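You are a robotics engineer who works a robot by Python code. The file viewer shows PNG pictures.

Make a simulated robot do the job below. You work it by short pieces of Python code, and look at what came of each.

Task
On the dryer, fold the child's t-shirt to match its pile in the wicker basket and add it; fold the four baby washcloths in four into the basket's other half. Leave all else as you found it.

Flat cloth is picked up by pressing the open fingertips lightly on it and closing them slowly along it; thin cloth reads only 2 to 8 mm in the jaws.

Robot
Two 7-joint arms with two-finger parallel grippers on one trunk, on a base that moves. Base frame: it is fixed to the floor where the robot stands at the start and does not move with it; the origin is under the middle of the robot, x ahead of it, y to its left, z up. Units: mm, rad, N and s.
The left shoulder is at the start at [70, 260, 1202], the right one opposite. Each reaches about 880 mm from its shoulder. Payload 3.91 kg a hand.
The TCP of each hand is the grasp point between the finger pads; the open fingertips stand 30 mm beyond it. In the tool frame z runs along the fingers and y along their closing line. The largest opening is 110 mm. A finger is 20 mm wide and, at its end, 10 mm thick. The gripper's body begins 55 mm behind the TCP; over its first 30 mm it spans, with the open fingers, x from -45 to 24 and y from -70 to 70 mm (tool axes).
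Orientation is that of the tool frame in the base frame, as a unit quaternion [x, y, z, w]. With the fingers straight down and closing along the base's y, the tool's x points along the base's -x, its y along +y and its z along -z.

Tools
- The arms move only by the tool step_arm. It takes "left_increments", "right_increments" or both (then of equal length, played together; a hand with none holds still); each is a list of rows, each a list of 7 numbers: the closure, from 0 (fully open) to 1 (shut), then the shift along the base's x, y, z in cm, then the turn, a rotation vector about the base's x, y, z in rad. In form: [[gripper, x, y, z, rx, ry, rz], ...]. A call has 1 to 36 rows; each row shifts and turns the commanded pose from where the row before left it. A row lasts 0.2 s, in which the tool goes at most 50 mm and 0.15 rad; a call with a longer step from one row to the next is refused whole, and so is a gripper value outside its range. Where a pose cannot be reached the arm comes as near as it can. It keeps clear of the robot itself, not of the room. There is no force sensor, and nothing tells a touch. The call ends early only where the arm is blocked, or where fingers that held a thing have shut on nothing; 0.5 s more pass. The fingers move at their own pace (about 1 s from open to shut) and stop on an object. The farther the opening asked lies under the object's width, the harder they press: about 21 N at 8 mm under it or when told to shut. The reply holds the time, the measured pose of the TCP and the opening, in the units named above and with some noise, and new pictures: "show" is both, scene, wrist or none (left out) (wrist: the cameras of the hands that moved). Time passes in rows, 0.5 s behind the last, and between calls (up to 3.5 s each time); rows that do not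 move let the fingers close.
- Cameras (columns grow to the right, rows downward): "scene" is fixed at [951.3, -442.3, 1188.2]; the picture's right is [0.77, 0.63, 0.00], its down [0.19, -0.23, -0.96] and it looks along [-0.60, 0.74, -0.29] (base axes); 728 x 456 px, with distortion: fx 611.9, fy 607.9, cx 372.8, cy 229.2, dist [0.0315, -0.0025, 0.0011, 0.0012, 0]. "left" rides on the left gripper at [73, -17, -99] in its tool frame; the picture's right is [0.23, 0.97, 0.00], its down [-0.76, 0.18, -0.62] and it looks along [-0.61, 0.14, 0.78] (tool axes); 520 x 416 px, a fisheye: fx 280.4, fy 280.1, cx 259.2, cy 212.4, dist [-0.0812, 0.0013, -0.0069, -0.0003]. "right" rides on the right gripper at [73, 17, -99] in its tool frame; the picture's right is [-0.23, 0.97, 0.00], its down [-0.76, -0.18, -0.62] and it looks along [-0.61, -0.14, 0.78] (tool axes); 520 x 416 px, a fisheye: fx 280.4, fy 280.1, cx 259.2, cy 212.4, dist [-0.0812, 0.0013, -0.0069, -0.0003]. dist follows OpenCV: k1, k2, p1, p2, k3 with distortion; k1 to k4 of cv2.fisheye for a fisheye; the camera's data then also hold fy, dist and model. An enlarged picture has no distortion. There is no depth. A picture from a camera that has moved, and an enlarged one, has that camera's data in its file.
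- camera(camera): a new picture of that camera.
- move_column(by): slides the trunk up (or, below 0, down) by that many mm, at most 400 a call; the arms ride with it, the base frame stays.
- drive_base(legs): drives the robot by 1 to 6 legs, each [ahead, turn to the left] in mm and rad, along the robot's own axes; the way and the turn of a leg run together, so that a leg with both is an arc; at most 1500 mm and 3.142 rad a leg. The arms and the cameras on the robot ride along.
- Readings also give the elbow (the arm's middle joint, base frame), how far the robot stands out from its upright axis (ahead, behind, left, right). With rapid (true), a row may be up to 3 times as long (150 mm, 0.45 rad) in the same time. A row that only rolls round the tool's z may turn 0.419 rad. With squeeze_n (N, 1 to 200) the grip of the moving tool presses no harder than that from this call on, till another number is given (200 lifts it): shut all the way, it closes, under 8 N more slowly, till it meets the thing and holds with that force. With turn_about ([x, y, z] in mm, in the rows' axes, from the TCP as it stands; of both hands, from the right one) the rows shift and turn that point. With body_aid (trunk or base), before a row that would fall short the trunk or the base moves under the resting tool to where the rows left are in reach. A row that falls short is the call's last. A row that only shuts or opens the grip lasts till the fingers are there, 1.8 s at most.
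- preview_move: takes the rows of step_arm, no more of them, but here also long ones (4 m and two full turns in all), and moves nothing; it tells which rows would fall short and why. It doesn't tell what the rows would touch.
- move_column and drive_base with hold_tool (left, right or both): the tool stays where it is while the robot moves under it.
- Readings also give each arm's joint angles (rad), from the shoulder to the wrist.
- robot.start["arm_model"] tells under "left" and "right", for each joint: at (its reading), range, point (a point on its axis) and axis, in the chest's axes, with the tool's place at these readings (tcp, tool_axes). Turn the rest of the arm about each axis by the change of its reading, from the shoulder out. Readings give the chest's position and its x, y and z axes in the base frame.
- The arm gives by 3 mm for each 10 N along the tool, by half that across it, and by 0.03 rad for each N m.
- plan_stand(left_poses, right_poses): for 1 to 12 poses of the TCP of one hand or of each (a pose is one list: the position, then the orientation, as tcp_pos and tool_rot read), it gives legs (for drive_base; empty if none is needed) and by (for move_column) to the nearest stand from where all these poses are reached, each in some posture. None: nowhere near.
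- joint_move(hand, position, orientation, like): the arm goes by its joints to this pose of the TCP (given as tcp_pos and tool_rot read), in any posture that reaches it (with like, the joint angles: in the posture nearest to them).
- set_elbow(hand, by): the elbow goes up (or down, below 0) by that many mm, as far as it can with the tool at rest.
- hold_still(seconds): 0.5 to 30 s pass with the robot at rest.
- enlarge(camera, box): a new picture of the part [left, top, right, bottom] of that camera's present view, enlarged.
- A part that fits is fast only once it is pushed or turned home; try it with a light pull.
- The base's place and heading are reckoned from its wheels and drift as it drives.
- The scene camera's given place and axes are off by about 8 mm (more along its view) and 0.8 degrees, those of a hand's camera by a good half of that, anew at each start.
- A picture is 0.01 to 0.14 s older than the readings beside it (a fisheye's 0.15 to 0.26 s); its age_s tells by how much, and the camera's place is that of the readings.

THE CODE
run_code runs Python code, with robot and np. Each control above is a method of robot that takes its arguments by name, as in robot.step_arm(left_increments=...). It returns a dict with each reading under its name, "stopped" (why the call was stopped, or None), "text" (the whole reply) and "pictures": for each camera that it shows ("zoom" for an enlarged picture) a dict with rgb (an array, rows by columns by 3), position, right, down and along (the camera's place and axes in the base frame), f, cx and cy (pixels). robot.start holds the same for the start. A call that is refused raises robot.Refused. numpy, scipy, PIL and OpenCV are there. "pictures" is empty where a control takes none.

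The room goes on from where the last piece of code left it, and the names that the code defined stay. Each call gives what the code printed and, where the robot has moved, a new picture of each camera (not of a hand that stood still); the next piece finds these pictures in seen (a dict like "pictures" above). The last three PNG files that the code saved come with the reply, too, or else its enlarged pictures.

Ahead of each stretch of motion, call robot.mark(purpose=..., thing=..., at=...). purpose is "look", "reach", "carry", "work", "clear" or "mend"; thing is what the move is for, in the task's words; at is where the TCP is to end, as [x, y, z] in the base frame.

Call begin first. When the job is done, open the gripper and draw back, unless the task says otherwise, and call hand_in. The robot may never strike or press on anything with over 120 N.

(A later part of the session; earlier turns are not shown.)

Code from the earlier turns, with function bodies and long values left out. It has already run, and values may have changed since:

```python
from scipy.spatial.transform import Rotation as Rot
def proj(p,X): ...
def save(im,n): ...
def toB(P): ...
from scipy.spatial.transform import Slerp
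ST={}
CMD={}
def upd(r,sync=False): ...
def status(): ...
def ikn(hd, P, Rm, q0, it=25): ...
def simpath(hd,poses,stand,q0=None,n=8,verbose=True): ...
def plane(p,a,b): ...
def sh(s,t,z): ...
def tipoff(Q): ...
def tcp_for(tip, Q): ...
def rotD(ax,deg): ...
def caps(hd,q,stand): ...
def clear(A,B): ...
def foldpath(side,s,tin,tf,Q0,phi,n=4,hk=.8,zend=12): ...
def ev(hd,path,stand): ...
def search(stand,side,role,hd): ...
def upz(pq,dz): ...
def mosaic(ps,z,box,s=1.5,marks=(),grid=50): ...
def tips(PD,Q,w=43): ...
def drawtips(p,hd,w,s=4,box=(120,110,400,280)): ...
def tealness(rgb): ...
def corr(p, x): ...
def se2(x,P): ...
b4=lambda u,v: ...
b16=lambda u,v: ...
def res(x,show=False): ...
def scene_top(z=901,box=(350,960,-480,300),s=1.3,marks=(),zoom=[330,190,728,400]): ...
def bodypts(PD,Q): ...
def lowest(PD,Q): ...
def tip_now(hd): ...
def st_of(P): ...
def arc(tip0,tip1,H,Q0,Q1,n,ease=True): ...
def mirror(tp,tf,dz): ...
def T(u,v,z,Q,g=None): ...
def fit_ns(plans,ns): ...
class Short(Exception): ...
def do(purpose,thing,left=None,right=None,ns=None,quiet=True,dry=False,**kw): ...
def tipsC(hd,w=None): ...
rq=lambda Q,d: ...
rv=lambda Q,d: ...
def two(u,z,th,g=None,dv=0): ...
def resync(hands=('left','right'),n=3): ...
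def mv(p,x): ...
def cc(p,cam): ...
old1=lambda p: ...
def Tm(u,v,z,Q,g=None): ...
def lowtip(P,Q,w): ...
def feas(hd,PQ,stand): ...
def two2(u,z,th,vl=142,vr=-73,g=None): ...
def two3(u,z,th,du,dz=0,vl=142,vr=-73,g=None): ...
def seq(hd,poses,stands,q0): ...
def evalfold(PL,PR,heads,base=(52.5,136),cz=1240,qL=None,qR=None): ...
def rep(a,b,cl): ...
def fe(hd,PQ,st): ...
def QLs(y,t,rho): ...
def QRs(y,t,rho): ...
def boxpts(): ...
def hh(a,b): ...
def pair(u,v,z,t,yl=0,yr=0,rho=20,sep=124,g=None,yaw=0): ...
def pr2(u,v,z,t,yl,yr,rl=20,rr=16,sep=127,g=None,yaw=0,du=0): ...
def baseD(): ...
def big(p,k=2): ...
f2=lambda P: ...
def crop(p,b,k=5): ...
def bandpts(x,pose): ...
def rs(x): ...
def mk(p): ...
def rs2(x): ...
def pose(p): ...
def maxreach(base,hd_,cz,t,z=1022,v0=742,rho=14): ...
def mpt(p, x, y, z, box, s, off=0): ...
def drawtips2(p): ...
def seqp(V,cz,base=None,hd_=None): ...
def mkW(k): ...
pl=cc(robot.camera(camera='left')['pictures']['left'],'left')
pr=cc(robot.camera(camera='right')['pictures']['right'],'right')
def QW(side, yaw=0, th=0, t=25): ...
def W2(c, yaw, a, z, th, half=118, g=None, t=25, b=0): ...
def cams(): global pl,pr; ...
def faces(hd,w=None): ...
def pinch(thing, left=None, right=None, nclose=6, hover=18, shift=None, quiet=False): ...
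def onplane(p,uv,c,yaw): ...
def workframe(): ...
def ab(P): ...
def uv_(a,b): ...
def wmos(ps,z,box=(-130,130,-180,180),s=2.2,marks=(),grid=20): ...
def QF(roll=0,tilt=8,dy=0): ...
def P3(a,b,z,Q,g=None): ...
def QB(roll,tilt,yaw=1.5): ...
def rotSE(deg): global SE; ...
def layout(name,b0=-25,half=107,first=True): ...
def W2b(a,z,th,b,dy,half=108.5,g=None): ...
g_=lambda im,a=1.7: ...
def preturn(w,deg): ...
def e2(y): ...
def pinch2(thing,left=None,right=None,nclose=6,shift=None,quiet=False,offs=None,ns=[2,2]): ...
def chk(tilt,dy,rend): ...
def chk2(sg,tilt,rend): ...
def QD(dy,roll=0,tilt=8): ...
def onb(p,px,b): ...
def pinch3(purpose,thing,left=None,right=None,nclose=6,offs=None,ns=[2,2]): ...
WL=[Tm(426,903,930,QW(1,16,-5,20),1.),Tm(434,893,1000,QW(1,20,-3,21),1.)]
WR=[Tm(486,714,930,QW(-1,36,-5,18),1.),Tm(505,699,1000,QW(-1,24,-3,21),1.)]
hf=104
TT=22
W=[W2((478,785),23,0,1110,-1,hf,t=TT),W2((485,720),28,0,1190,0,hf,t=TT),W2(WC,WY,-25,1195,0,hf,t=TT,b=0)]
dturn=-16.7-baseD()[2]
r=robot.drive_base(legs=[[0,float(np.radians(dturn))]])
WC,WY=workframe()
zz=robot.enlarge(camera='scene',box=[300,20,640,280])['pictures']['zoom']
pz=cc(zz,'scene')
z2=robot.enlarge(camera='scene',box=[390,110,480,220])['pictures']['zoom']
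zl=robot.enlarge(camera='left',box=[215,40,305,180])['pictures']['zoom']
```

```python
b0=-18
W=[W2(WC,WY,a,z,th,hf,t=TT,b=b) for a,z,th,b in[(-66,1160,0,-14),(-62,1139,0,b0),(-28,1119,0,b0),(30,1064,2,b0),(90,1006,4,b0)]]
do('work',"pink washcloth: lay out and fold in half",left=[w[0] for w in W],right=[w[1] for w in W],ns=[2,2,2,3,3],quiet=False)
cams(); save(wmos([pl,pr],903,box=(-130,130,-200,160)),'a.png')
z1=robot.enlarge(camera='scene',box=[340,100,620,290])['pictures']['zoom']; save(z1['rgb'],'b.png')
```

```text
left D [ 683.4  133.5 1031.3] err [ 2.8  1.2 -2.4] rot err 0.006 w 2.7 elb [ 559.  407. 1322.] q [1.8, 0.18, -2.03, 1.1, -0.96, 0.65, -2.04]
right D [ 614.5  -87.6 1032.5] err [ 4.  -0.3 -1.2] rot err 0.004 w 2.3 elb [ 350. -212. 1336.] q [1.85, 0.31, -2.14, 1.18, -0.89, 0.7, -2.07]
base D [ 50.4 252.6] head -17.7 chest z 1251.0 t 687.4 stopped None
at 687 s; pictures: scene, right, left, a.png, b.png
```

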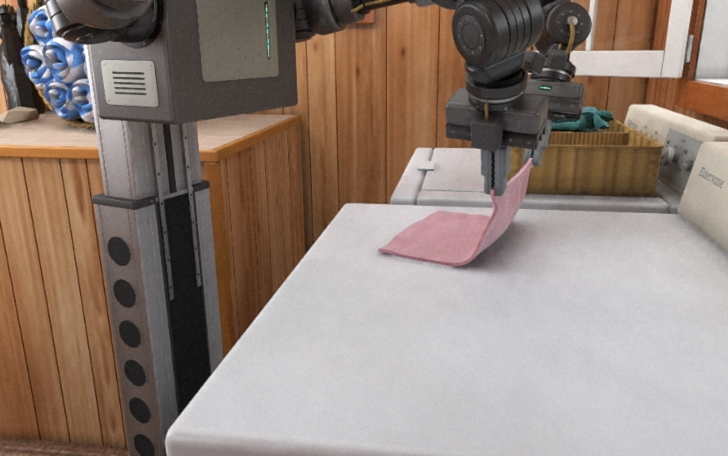

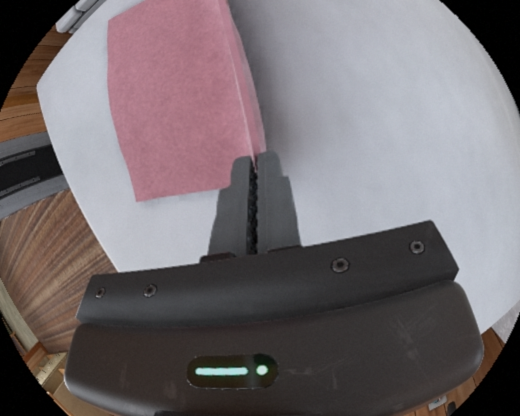

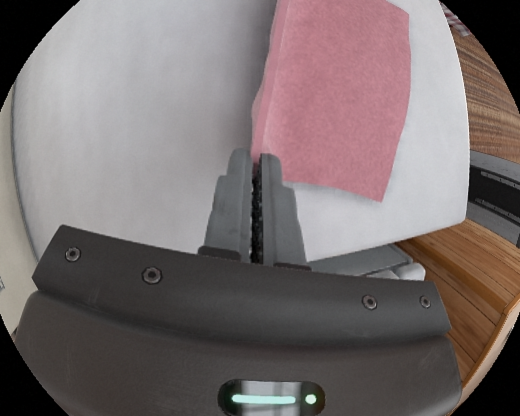

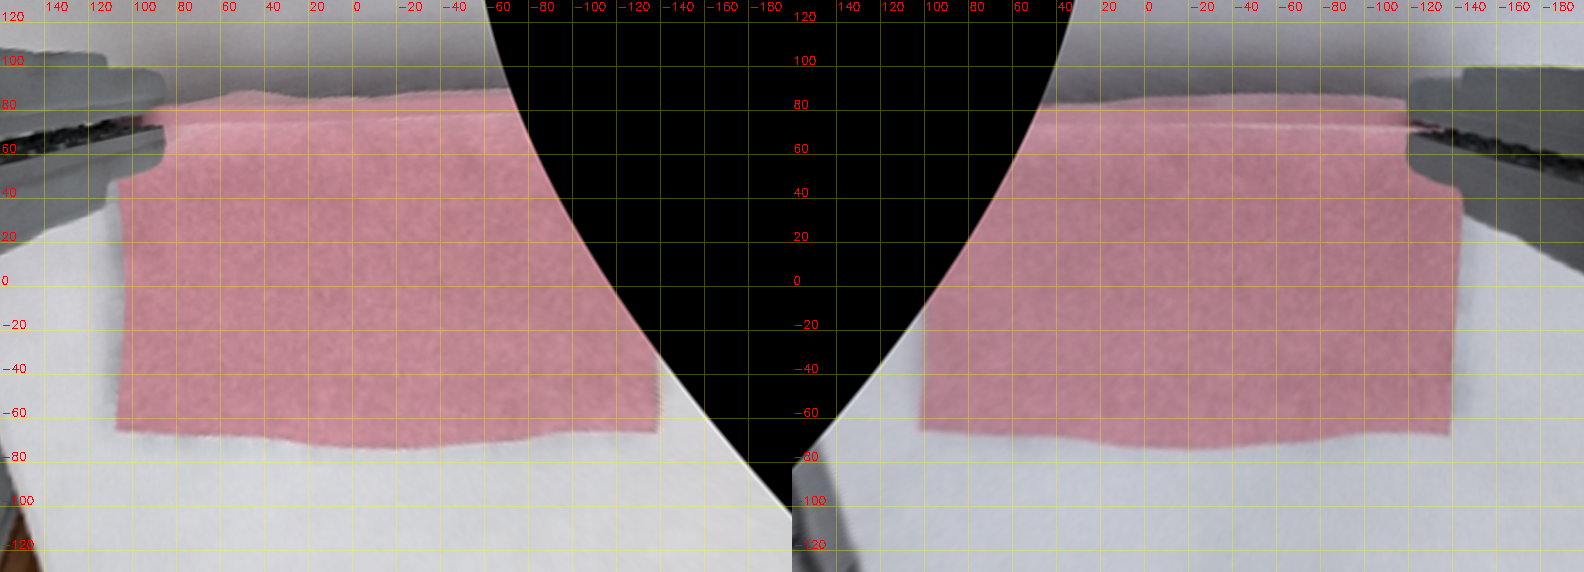

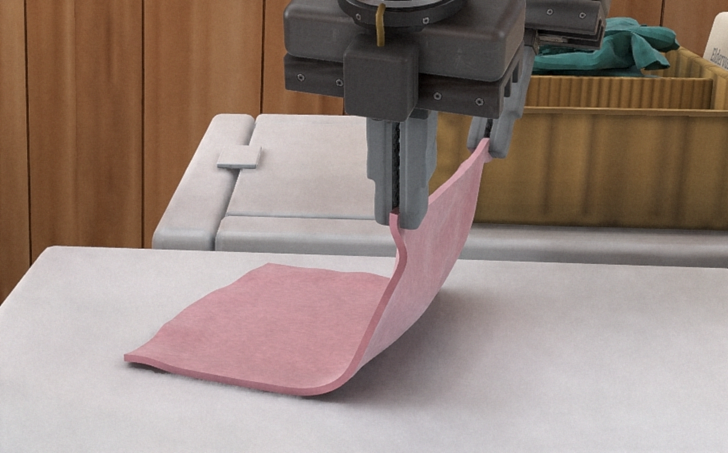

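```python
def W2c(a,z,th,b,dy=0,half=None,g=None): return W2(uv_(a,b),WY+dy,0,z,th,half or hf,g,t=TT)
b0=-16.5
W=[W2c(a,z,th,b0,-.3) for a,z,th in[(52,1003,-2),(10,989,-9),(-28,957,-15),(-51,930,-19),(-61,915,-22)]]
print([round(min(lowest(*w[0][:2]),lowest(*w[1][:2]))) for w in W])
do('work',"pink washcloth: fold in half",left=[w[0] for w in W],right=[w[1] for w in W],ns=[2,2,2,2,2],quiet=False)
cams(); save(wmos([pl,pr],906,box=(-120,90,-200,160),marks=[f[:2] for f in faces('left',3)+faces('right',3)]),'a.png')
z1=robot.enlarge(camera='scene',box=[340,150,540,290])['pictures']['zoom']; save(z1['rgb'],'b.png'); save(np.hstack([big(pl,1.6),big(pr,1.6)]),'c.png')
```

```text
[1062, 1039, 999, 966, 946]
left D [527.4 184.  938.9] err [ 1.3  0.7 -1.9] rot err 0.002 w 2.7 elb [ 571.  505. 1261.] q [1.64, 0.45, -2.0, 2.13, -0.77, -0.52, -1.73]
right D [458.2 -36.1 940.3] err [ 3.4 -0.3 -0.5] rot err 0.005 w 2.3 elb [ 277. -307. 1277.] q [1.7, 0.64, -2.12, 2.19, -0.66, -0.47, -1.88]
base D [ 50.4 252.6] head -17.7 chest z 1250.6 t 690.3 stopped None
at 690 s; pictures: scene, right, left, a.png, b.png, c.png
```

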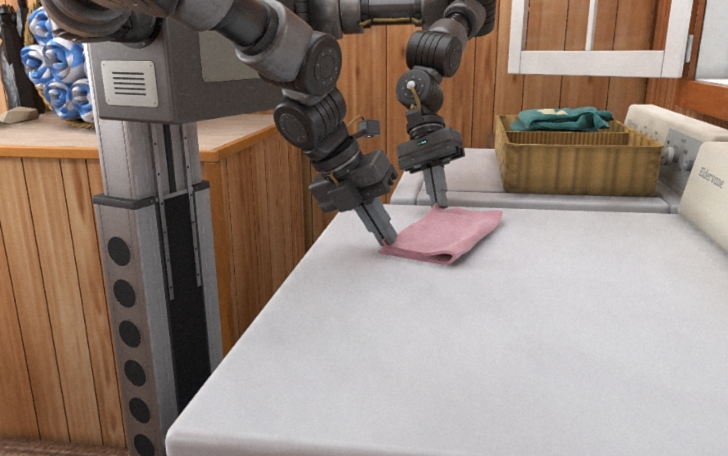

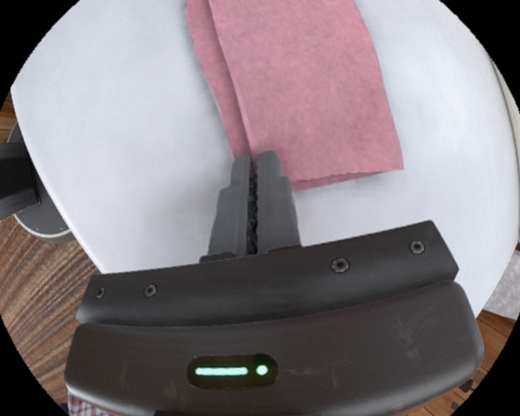

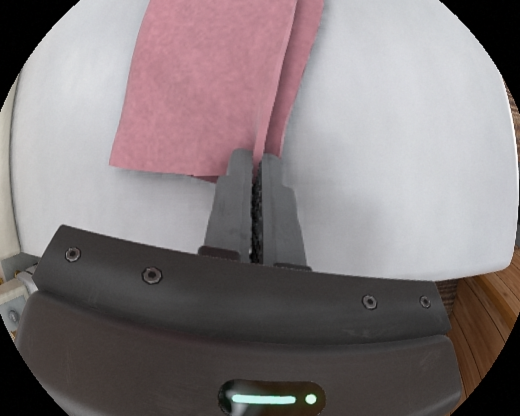

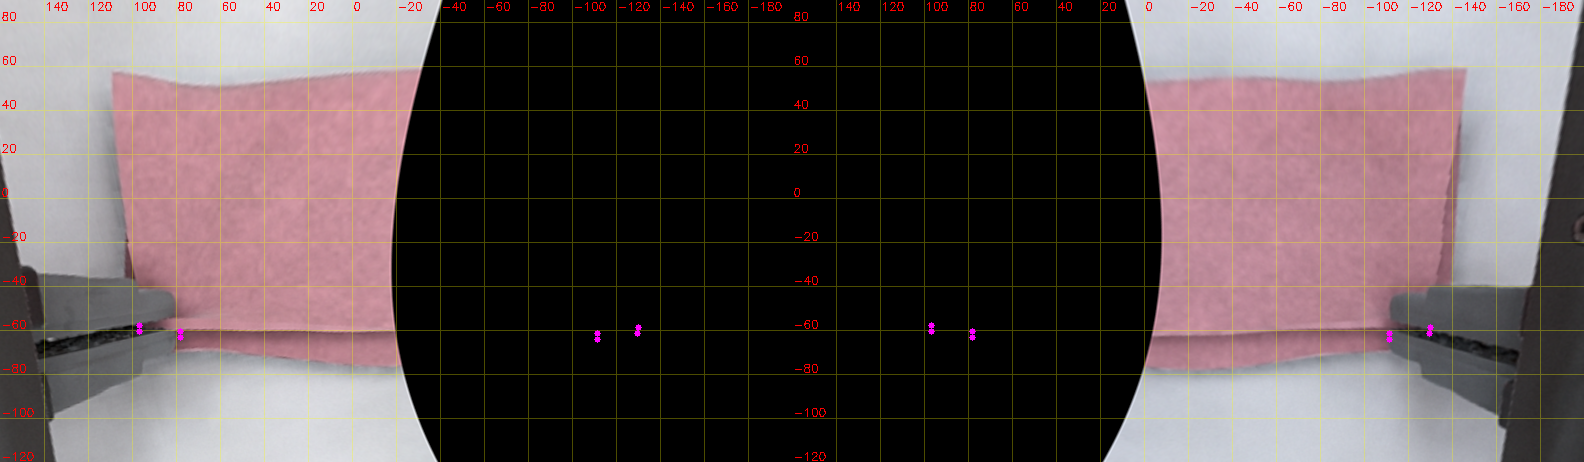

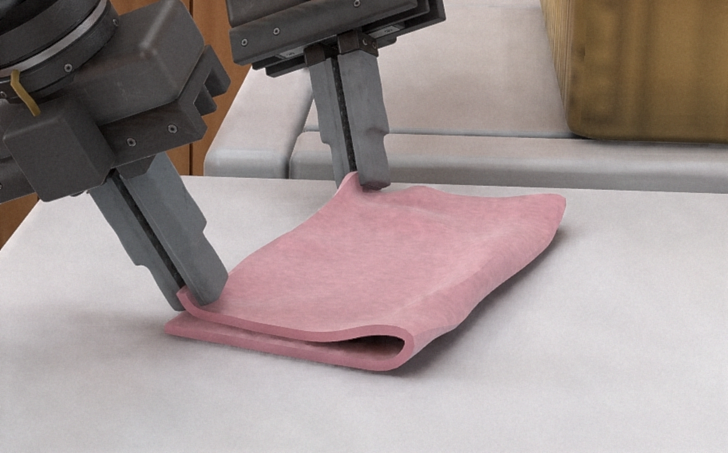

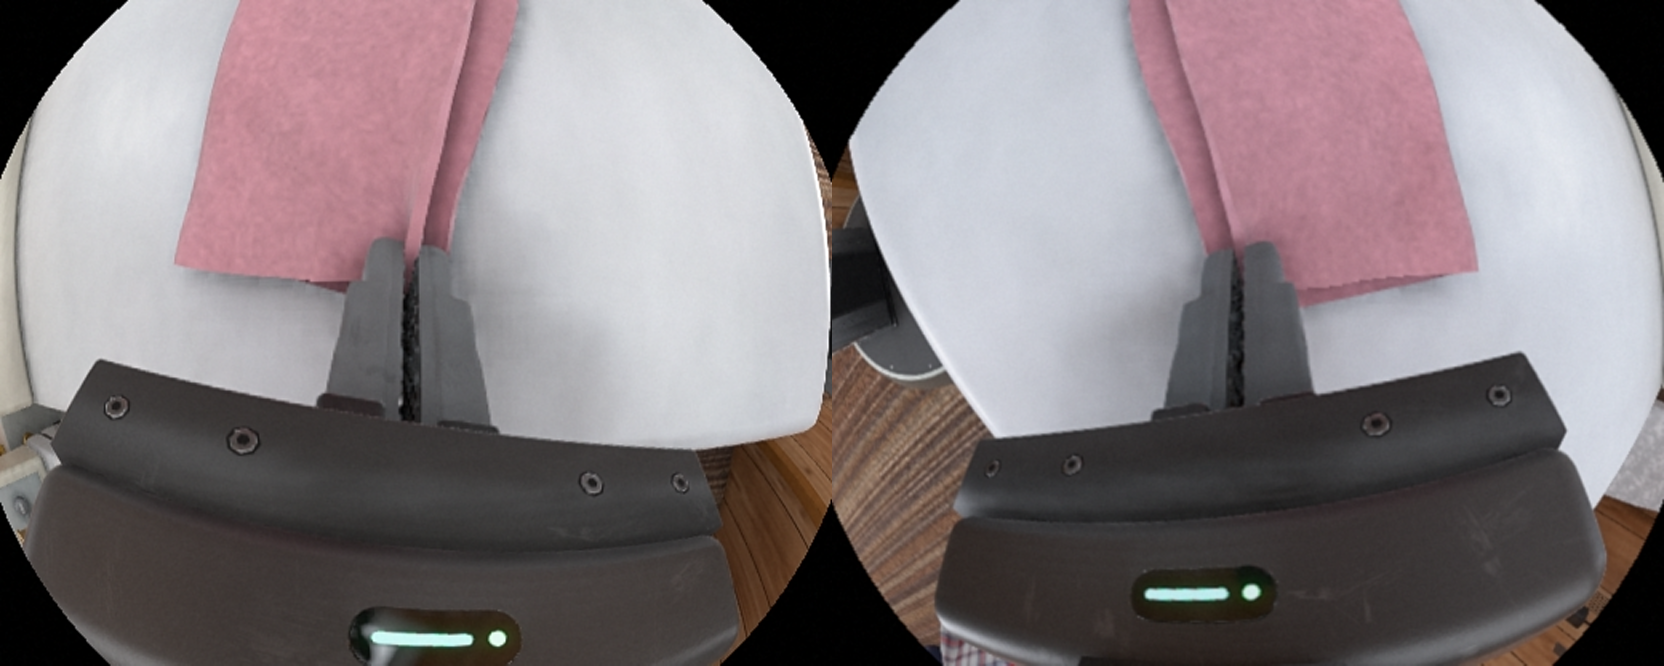

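```python
W=[W2c(-68,916,-22,b0,g=.8),W2c(-76,932,-19,b0,half=hf+5,g=.8)]
do('clear',"pink washcloth",left=[w[0] for w in W],right=[w[1] for w in W],ns=[3,2])
Qp=QF(-8,19,7); Lw=P3(-70,288,1030,QF(-11,10,0),.61)
Sr=Slerp([0,1],Rot.concatenate([CMD['right'][1],Qp])); Sl=Slerp([0,1],Rot.concatenate([CMD['left'][1],Lw[1]]))
WR=[P3(-68,-118,975,Sr(.2),.78),P3(-35,-15,995,Sr(.7),.72),P3(-12,96,950,Qp,.7)]
WL=[P3(-78,128,985,Sl(.2),.78),P3(-75,232,1025,Sl(.7),.68),Lw]
seqp(list(zip(WL+[Lw],WR+[P3(-12,96,905.8,Qp)])),1251)
do('reach','pink washcloth: left end',left=WL,right=WR,quiet=False)
cams(); save(wmos([pr,pl],907,box=(-110,90,-160,160),s=2.4,marks=[f[:2] for f in faces('right')]),'a.png')
z1=robot.enlarge(camera='scene',box=[360,160,540,285])['pictures']['zoom']; save(z1['rgb'],'b.png')
```

```text
L err [0 0 0 0] mar [0.2 0.2 0.2 0.3] | R err [0 0 0 0] mar [0.2 0.2 0.1 0. ] | clr [142 152  75  67]
  hh [141, 129, 72, 106] low [1013, 1043, 1005, 961]
left D [ 582.8  371.5 1057.3] err [ 1.6  1.3 -1.7] rot err 0.004 w 44.1 elb [ 508.  660. 1362.] q [2.04, 0.85, -2.02, 2.17, -1.1, 0.09, -0.24]
right D [574.7 168.9 977.3] err [ 2.4  0.4 -0.8] rot err 0.004 w 32.8 elb [ 405.   27. 1328.] q [1.84, -0.34, -2.06, 1.4, -1.2, 0.02, 0.03]
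base D [ 50.4 252.6] head -17.7 chest z 1251.0 t 695.3 stopped None
at 695 s; pictures: scene, right, left, a.png, b.png
```

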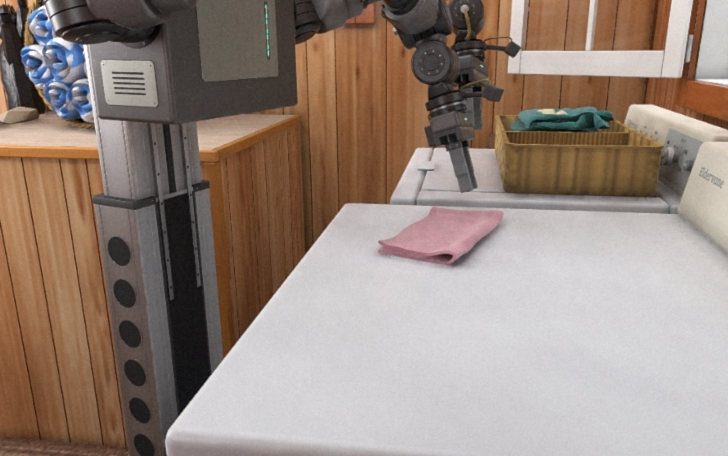

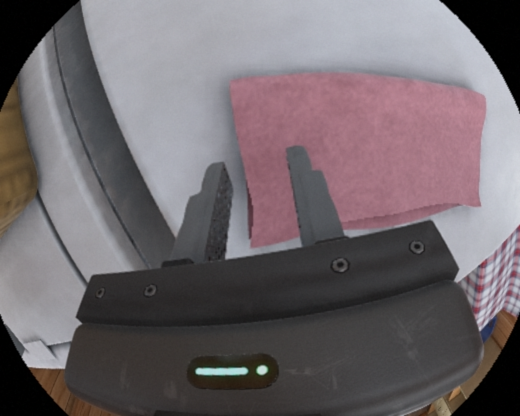

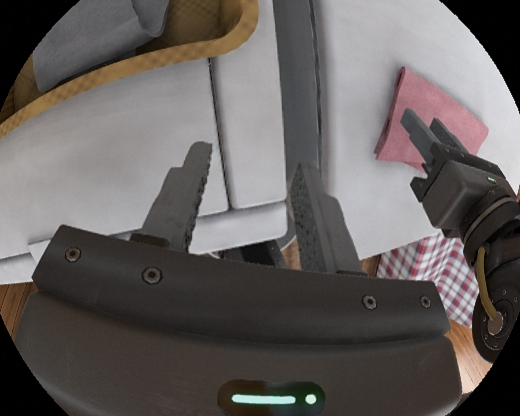

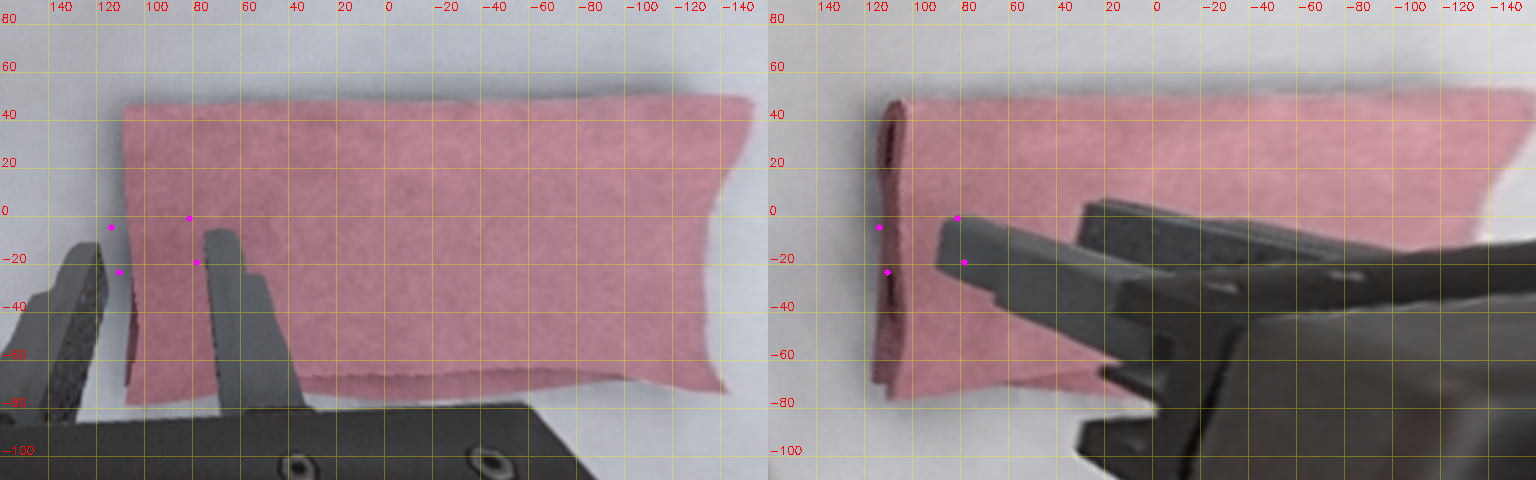

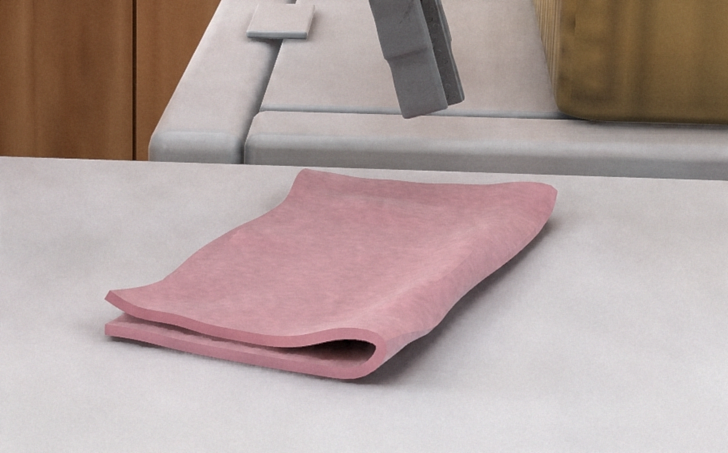

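```python
resync()
p=uv_(-20,98.5)
pinch3('reach','pink washcloth: left end',right=(p[0],p[1],905.8,Qp,.7,-e2(WY+97)))
do('work','pink washcloth: fold in four',right=[P3(-19,81,925,Qp,1.),P3(-19,63,962,QF(-8,19,5),1.)],ns=[2,2],quiet=False)
cams(); 
z=robot.enlarge(camera='left',box=[370,100,450,190])['pictures']['zoom']; save(g_(z['rgb'],1.1),'a.png')
z1=robot.enlarge(camera='scene',box=[360,140,540,285])['pictures']['zoom']; save(z1['rgb'],'b.png'); save(wmos([pr],907,box=(-110,90,-170,120),s=2.4),'c.png')
```

```text
left resync shift [ 2.8  1.8 -1.3] 0.003
right resync shift [ 1.6  1.5 -1.5] 0.004
left D [ 582.3  371.7 1057.6] err [-1.6 -0.3 -0.1] rot err 0.001 w 44.1 elb [ 508.  661. 1362.] q [2.04, 0.85, -2.02, 2.17, -1.1, 0.09, -0.25]
right D [564.1 161.  936.6] err [0.9 0.  2.7] rot err 0.006 w 6.2 elb [ 412.   17. 1292.] q [1.73, -0.32, -2.06, 1.41, -1.22, -0.1, 0.04]
base D [ 50.4 252.6] head -17.7 chest z 1250.8 t 703.2 stopped None
left D [ 582.5  371.4 1057.6] err [-1.5 -0.7 -0.1] rot err 0.001 w 44.1 elb [ 508.  661. 1362.] q [2.04, 0.85, -2.02, 2.17, -1.1, 0.09, -0.25]
right D [556.2 137.8 992. ] err [ 0.4 -1.6  1.9] rot err 0.005 w 5.5 elb [ 406.  -10. 1334.] q [1.84, -0.24, -1.97, 1.54, -1.29, -0.05, 0.09]
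base D [ 50.4 252.6] head -17.7 chest z 1250.7 t 704.5 stopped None
at 705 s; pictures: scene, right, a.png, b.png, c.png
```

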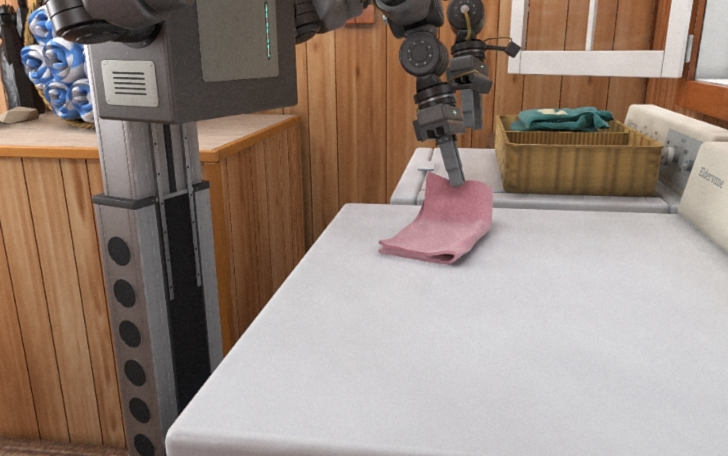

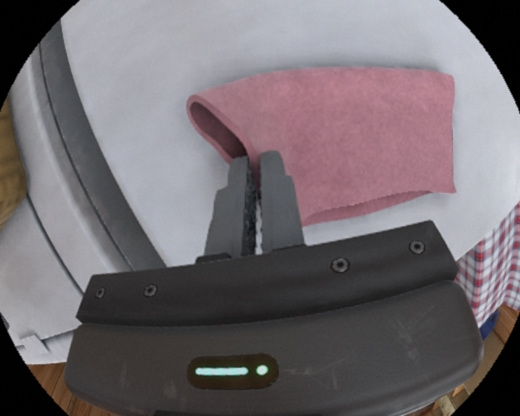

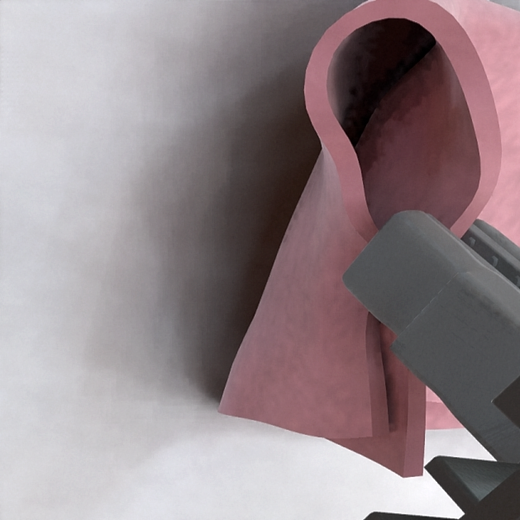

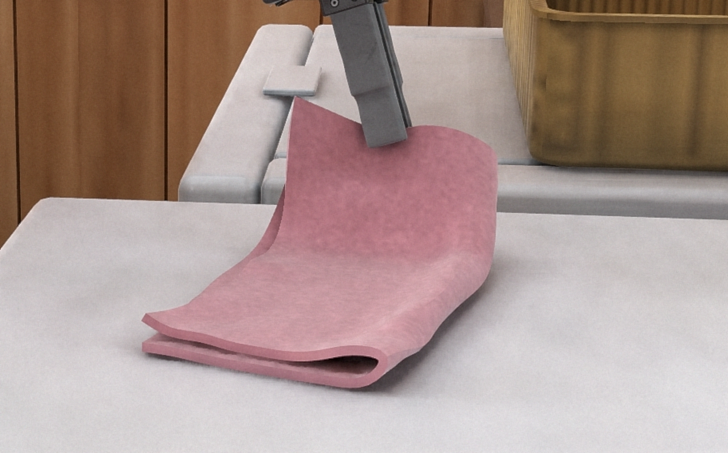

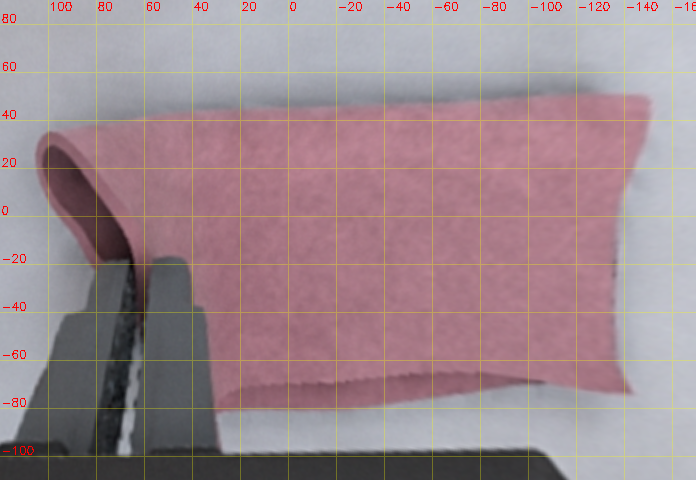

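```python
W=[P3(-18,24,1004,QF(-4,19,3),1.),P3(-18,-20,1014,QF(4,18,1),1.),P3(-17,-72,996,QF(14,16,0),1.),P3(-17,-106,962,QF(23,13,0),1.),P3(-16,-122,930,QF(28,10,0),1.)]
do('work','pink washcloth: fold in four',right=W,ns=[2,2,2,2,2],quiet=False)
cams(); save(wmos([pr,pl],912,box=(-110,90,-190,40),s=3,marks=[f[:2] for f in faces('right',5)]),'a.png')
z1=robot.enlarge(camera='scene',box=[350,160,530,285])['pictures']['zoom']; save(z1['rgb'],'b.png'); save(big(pr,2),'c.png')
```

```text
left D [ 582.5  371.2 1057.5] err [-1.4 -0.8 -0.2] rot err 0.001 w 44.1 elb [ 508.  661. 1362.] q [2.05, 0.85, -2.02, 2.17, -1.1, 0.09, -0.25]
right D [502.4 -57.1 957.4] err [ 0.6 -1.8  1.3] rot err 0.009 w 3.5 elb [ 264. -319. 1259.] q [1.63, 0.69, -1.91, 1.92, -0.77, -0.05, -0.34]
base D [ 50.4 252.6] head -17.7 chest z 1250.0 t 707.2 stopped None
at 707 s; pictures: scene, right, a.png, b.png, c.png
```

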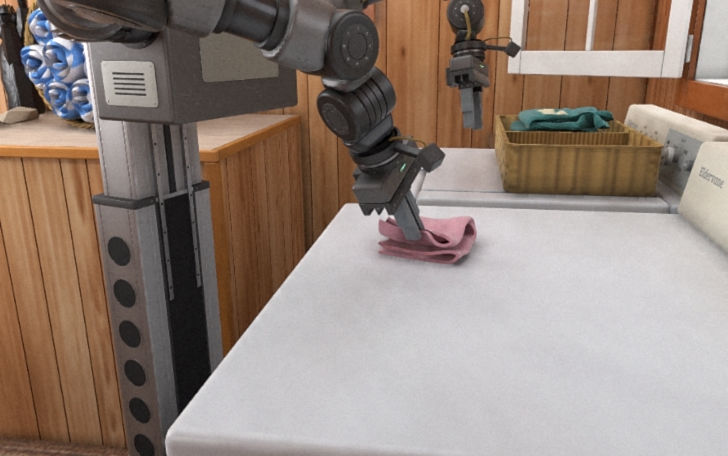

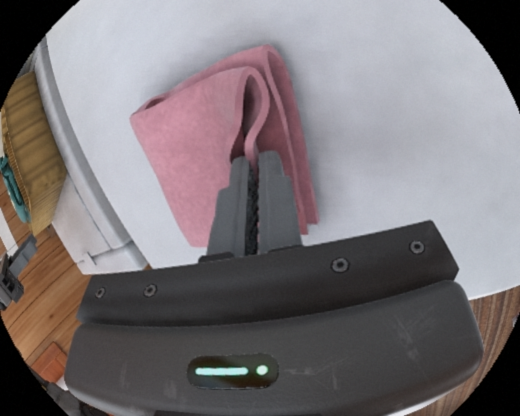

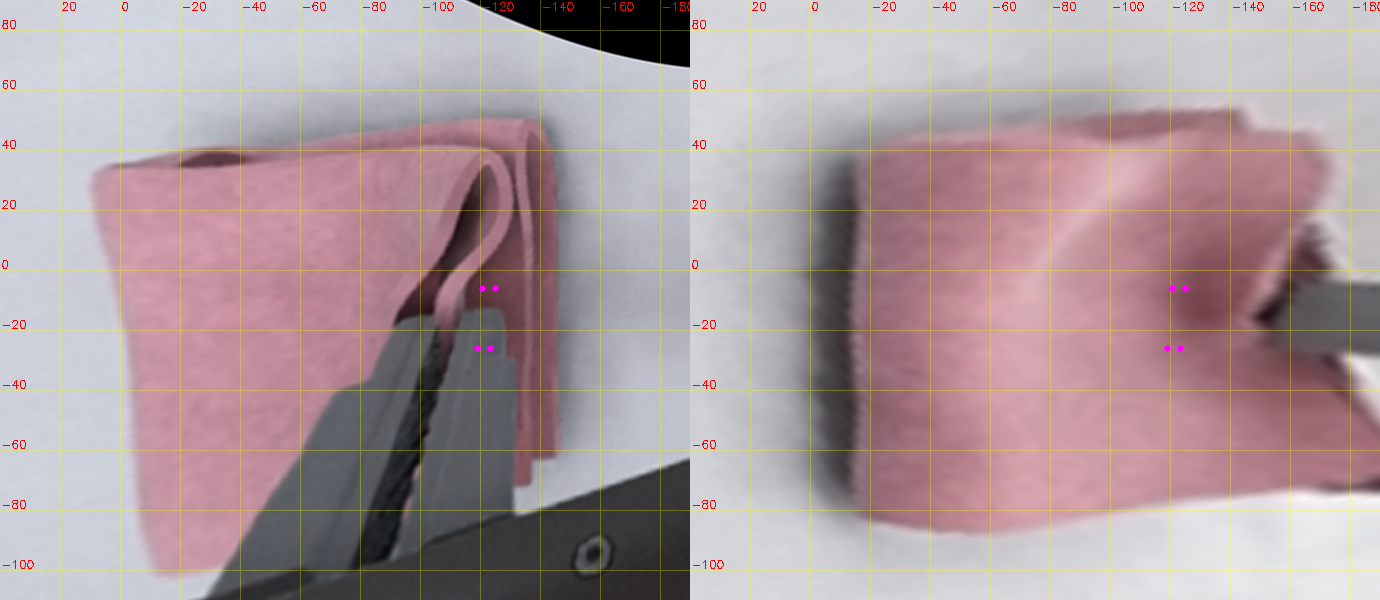

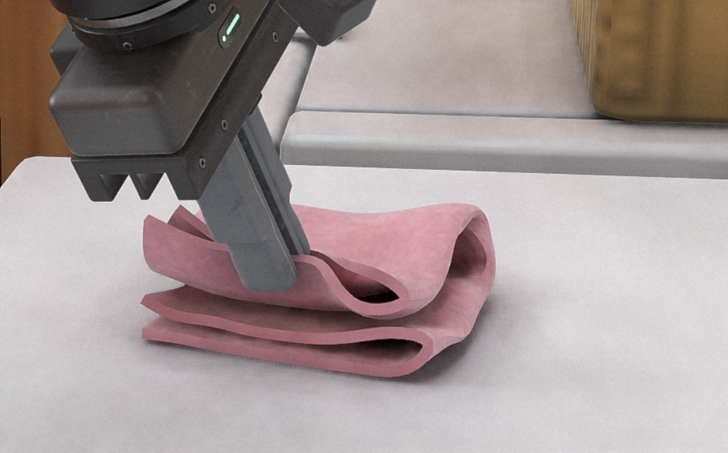

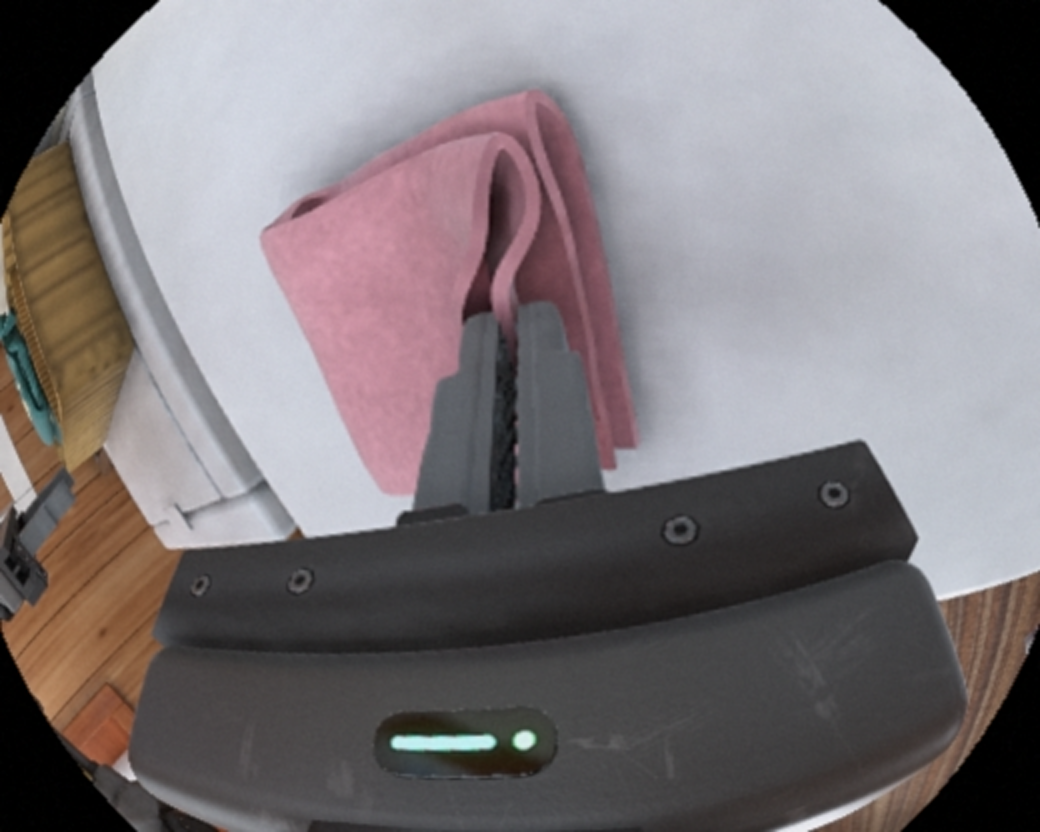

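```python
do('work','pink washcloth: fold in four',right=[P3(-11,-128,928,QF(28,9,0),1.)],ns=[1])
W=[P3(-11,-133,928,QF(23,8,0),.86),P3(-10,-150,924,QF(12,7,0),.86),P3(-10,-173,923,QF(4,6,0),.86),P3(-15,-208,978,QF(0,8,0),.8)]
do('clear','pink washcloth',right=W,ns=[3,2,2,2],quiet=False)
cams(); save(wmos([pr,pl],912,box=(-110,90,-190,40),s=3),'a.png')
z1=robot.enlarge(camera='scene',box=[350,160,530,285])['pictures']['zoom']; save(z1['rgb'],'b.png'); save(big(pr,2),'c.png')
```

```text
left D [ 582.3  371.4 1057.5] err [-1.7 -0.6 -0.2] rot err 0.001 w 44.1 elb [ 507.  659. 1366.] q [2.06, 0.85, -2.05, 2.17, -1.07, 0.09, -0.24]
right D [ 482.1 -126.  1009.4] err [ 0.2 -1.3  1.7] rot err 0.003 w 22.2 elb [ 294. -277. 1348.] q [1.9, 0.54, -2.02, 1.91, -1.19, 0.04, -0.23]
base D [ 50.4 252.6] head -17.7 chest z 1250.6 t 710.1 stopped None
at 710 s; pictures: scene, right, a.png, b.png, c.png
```

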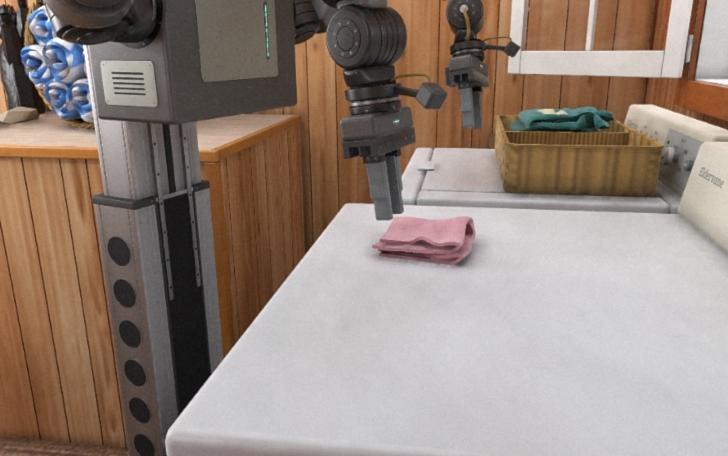

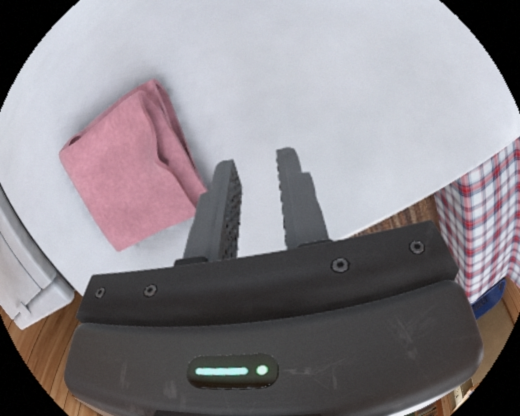

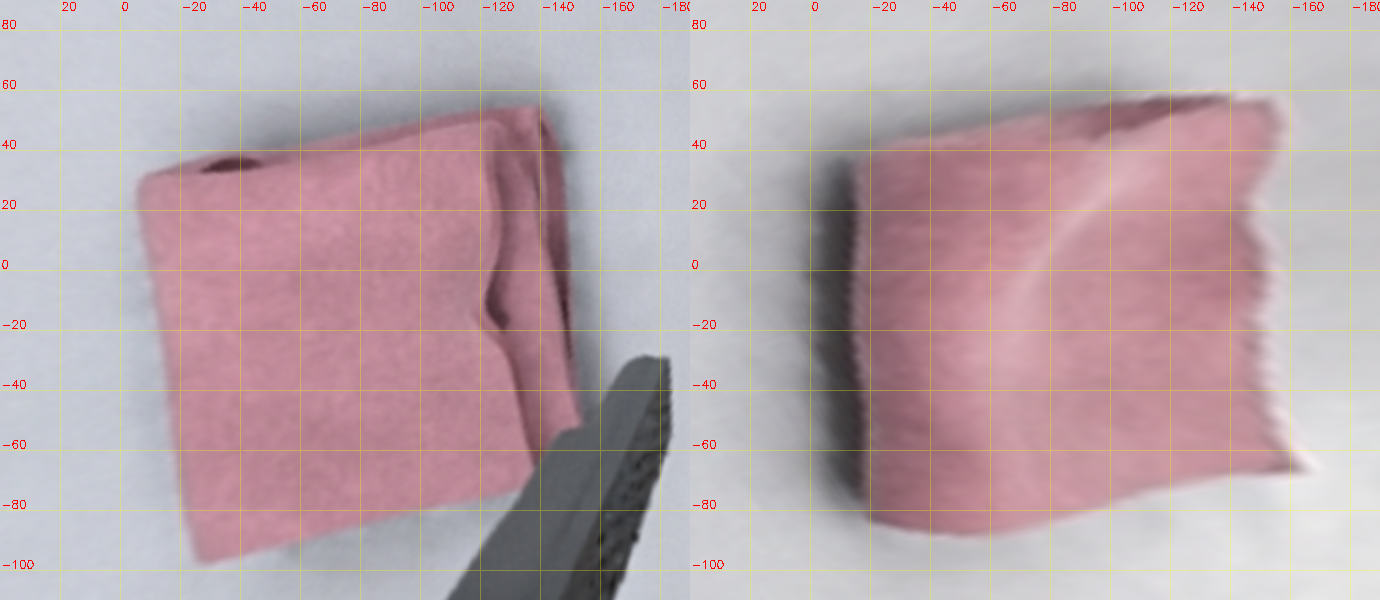

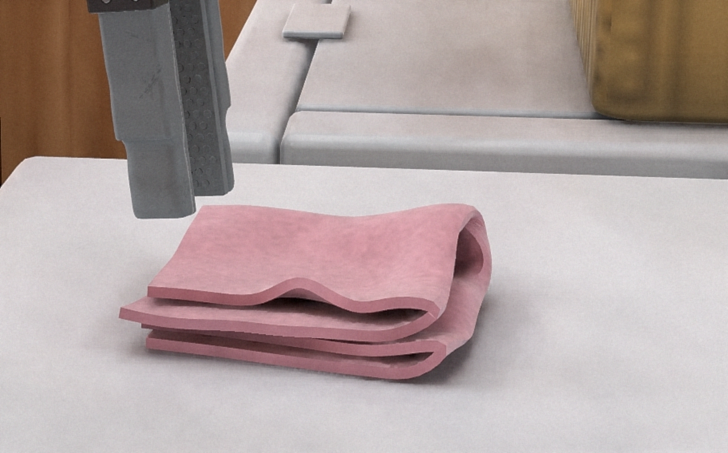

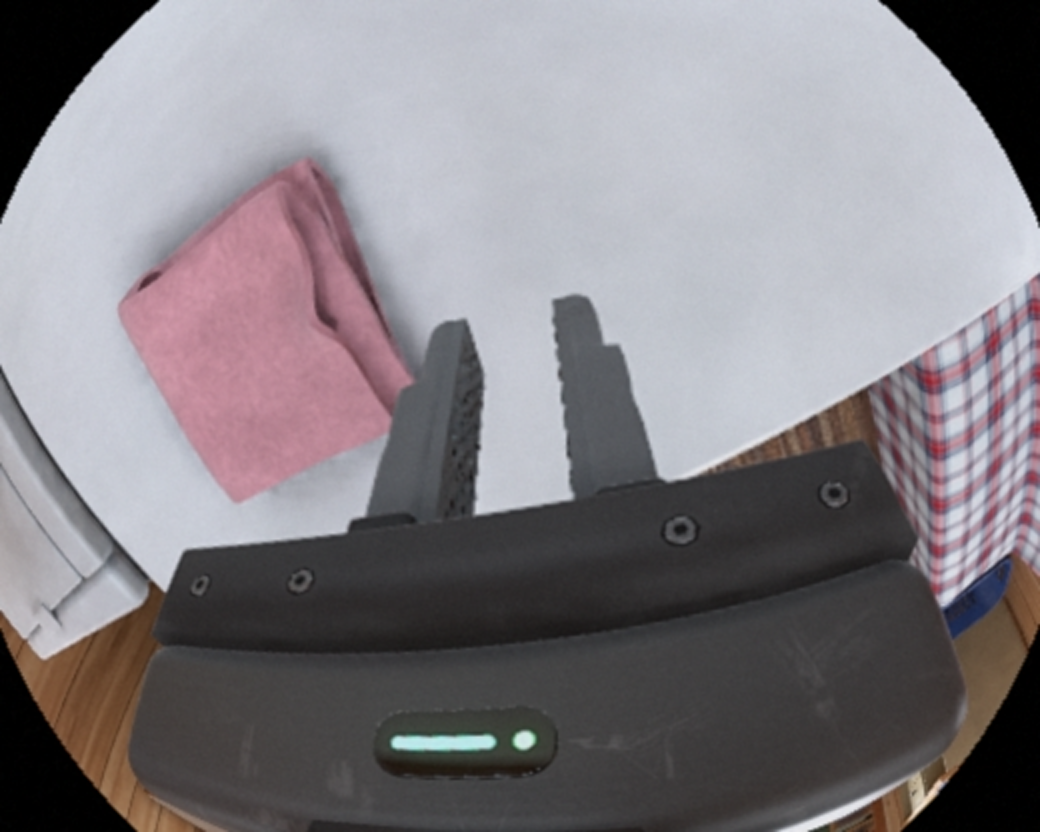

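```python
Qf=QF(-11,10,6)
Rf=P3(-110,-290,1080,QF(0,8,0),0.)
WL=[P3(-50,120,1015,QF(-11,10,3),.6),P3(-22,-36,968,Qf,.6)]
WR=[P3(-60,-255,1035,QF(0,8,0),.4),Rf]
seqp(list(zip(WL+[P3(-20,-54,910,Qf,1),P3(-15,-80,1005,Qf,1)],WR+[Rf]*2)),1251)
do('reach','pink washcloth: thick fold',left=WL,right=WR,lead='left',quiet=False)
cams(); save(wmos([pl],918,box=(-110,90,-180,40),s=3.5,marks=[f[:2] for f in faces('left')]),'a.png'); save(big(pl,2),'c.png')
```

```text
L err [0 0 0 0] mar [0.3 0.3 0.3 0.2] | R err [0 0 0 0] mar [0.3 0.2 0.2 0.2] | clr [246 165 169 117]
  hh [248, 145, 162, 93] low [1076, 1029, 971, 1066]
left D [525.7  45.7 997. ] err [-1.8 -0.9 -0. ] rot err 0.006 w 44.1 elb [ 528.  321. 1332.] q [1.82, -0.06, -1.93, 1.61, -1.04, 0.02, 0.24]
right D [ 366.4 -175.4 1111.2] err [-0.  -1.6  1.5] rot err 0.005 w 110.0 elb [ 167. -332. 1417.] q [2.27, 0.83, -2.06, 2.3, -1.28, 0.23, -0.16]
base D [ 50.4 252.6] head -17.7 chest z 1251.0 t 713.2 stopped None
at 713 s; pictures: scene, right, left, a.png, c.png
```

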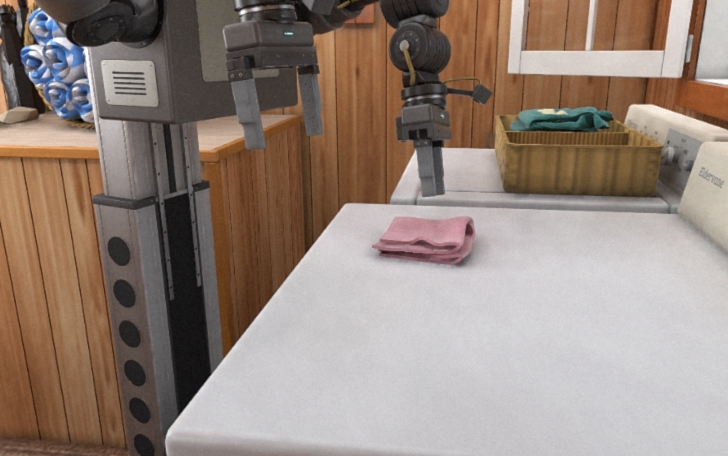

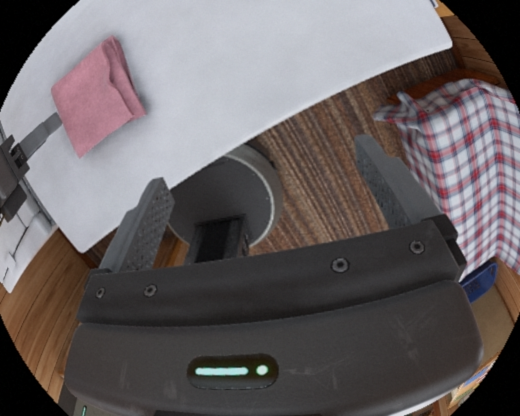

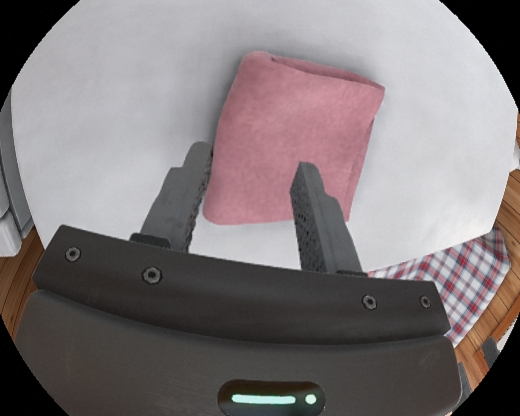

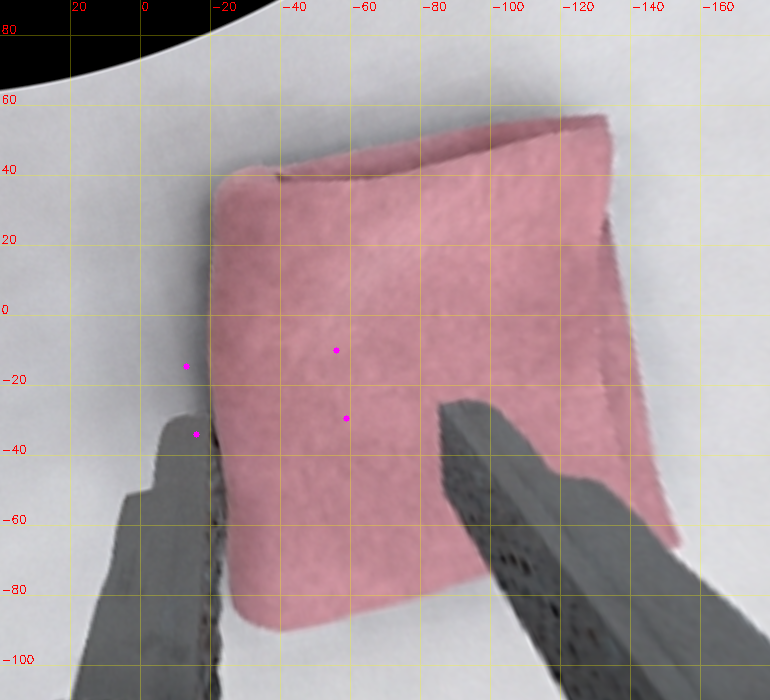

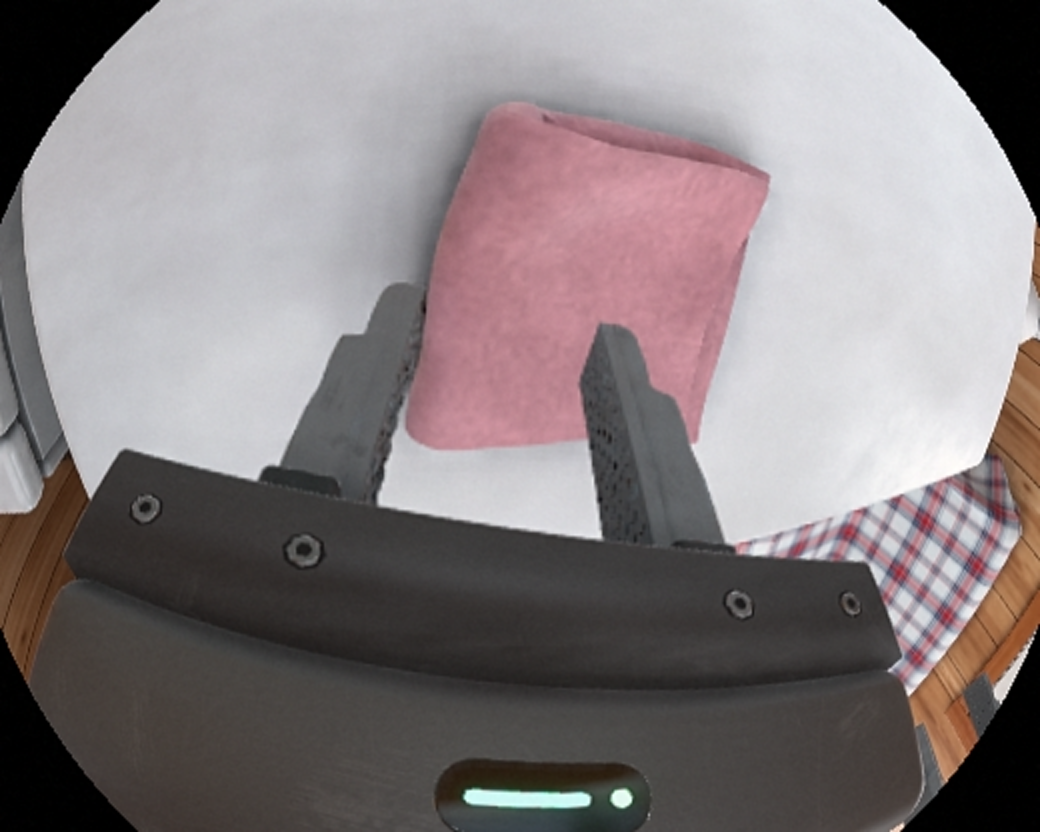

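```python
p=uv_(-21,-36)
pinch3('reach','pink washcloth: thick fold',left=(p[0],p[1],910,Qf,.6,-e2(WY+96)),offs={'left':(0,0,34)},nclose=7)
do('carry','pink washcloth: to the basket',left=[P3(-18,-62,945,Qf,1.),P3(-15,-76,1005,Qf,1.),P3(-5,-60,1085,QF(-12,10,9),1.)],ns=[2,2,3],quiet=False)
cams(); z1=robot.enlarge(camera='scene',box=[330,80,570,280])['pictures']['zoom']; save(z1['rgb'],'b.png')
z=robot.enlarge(camera='right',box=[0,30,180,200])['pictures']['zoom']; save(z['rgb'],'c.png'); save(big(pl,2),'a.png')
```

```text
left D [522.5  28.3 942.1] err [-2.4 -0.3  3.1] rot err 0.008 w 10.9 elb [ 524.  299. 1291.] q [1.71, -0.12, -1.99, 1.52, -0.98, -0.05, 0.2]
right D [ 365.8 -175.6 1111.3] err [-0.6 -1.8  1.6] rot err 0.006 w 110.0 elb [ 167. -332. 1417.] q [2.27, 0.83, -2.06, 2.3, -1.28, 0.23, -0.16]
base D [ 50.4 252.6] head -17.7 chest z 1251.8 t 716.5 stopped None
left D [ 534.6   18.5 1113.9] err [-1.6 -0.3  0. ] rot err 0.004 w 10.1 elb [ 500.  315. 1402.] q [2.0, -0.09, -1.81, 1.48, -1.15, 0.25, 0.24]
right D [ 366.1 -176.1 1111.1] err [-0.3 -2.2  1.4] rot err 0.005 w 110.0 elb [ 167. -332. 1417.] q [2.27, 0.83, -2.06, 2.3, -1.28, 0.23, -0.16]
base D [ 50.4 252.6] head -17.7 chest z 1251.0 t 718.9 stopped None
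at 719 s; pictures: scene, left, b.png, c.png, a.png
```

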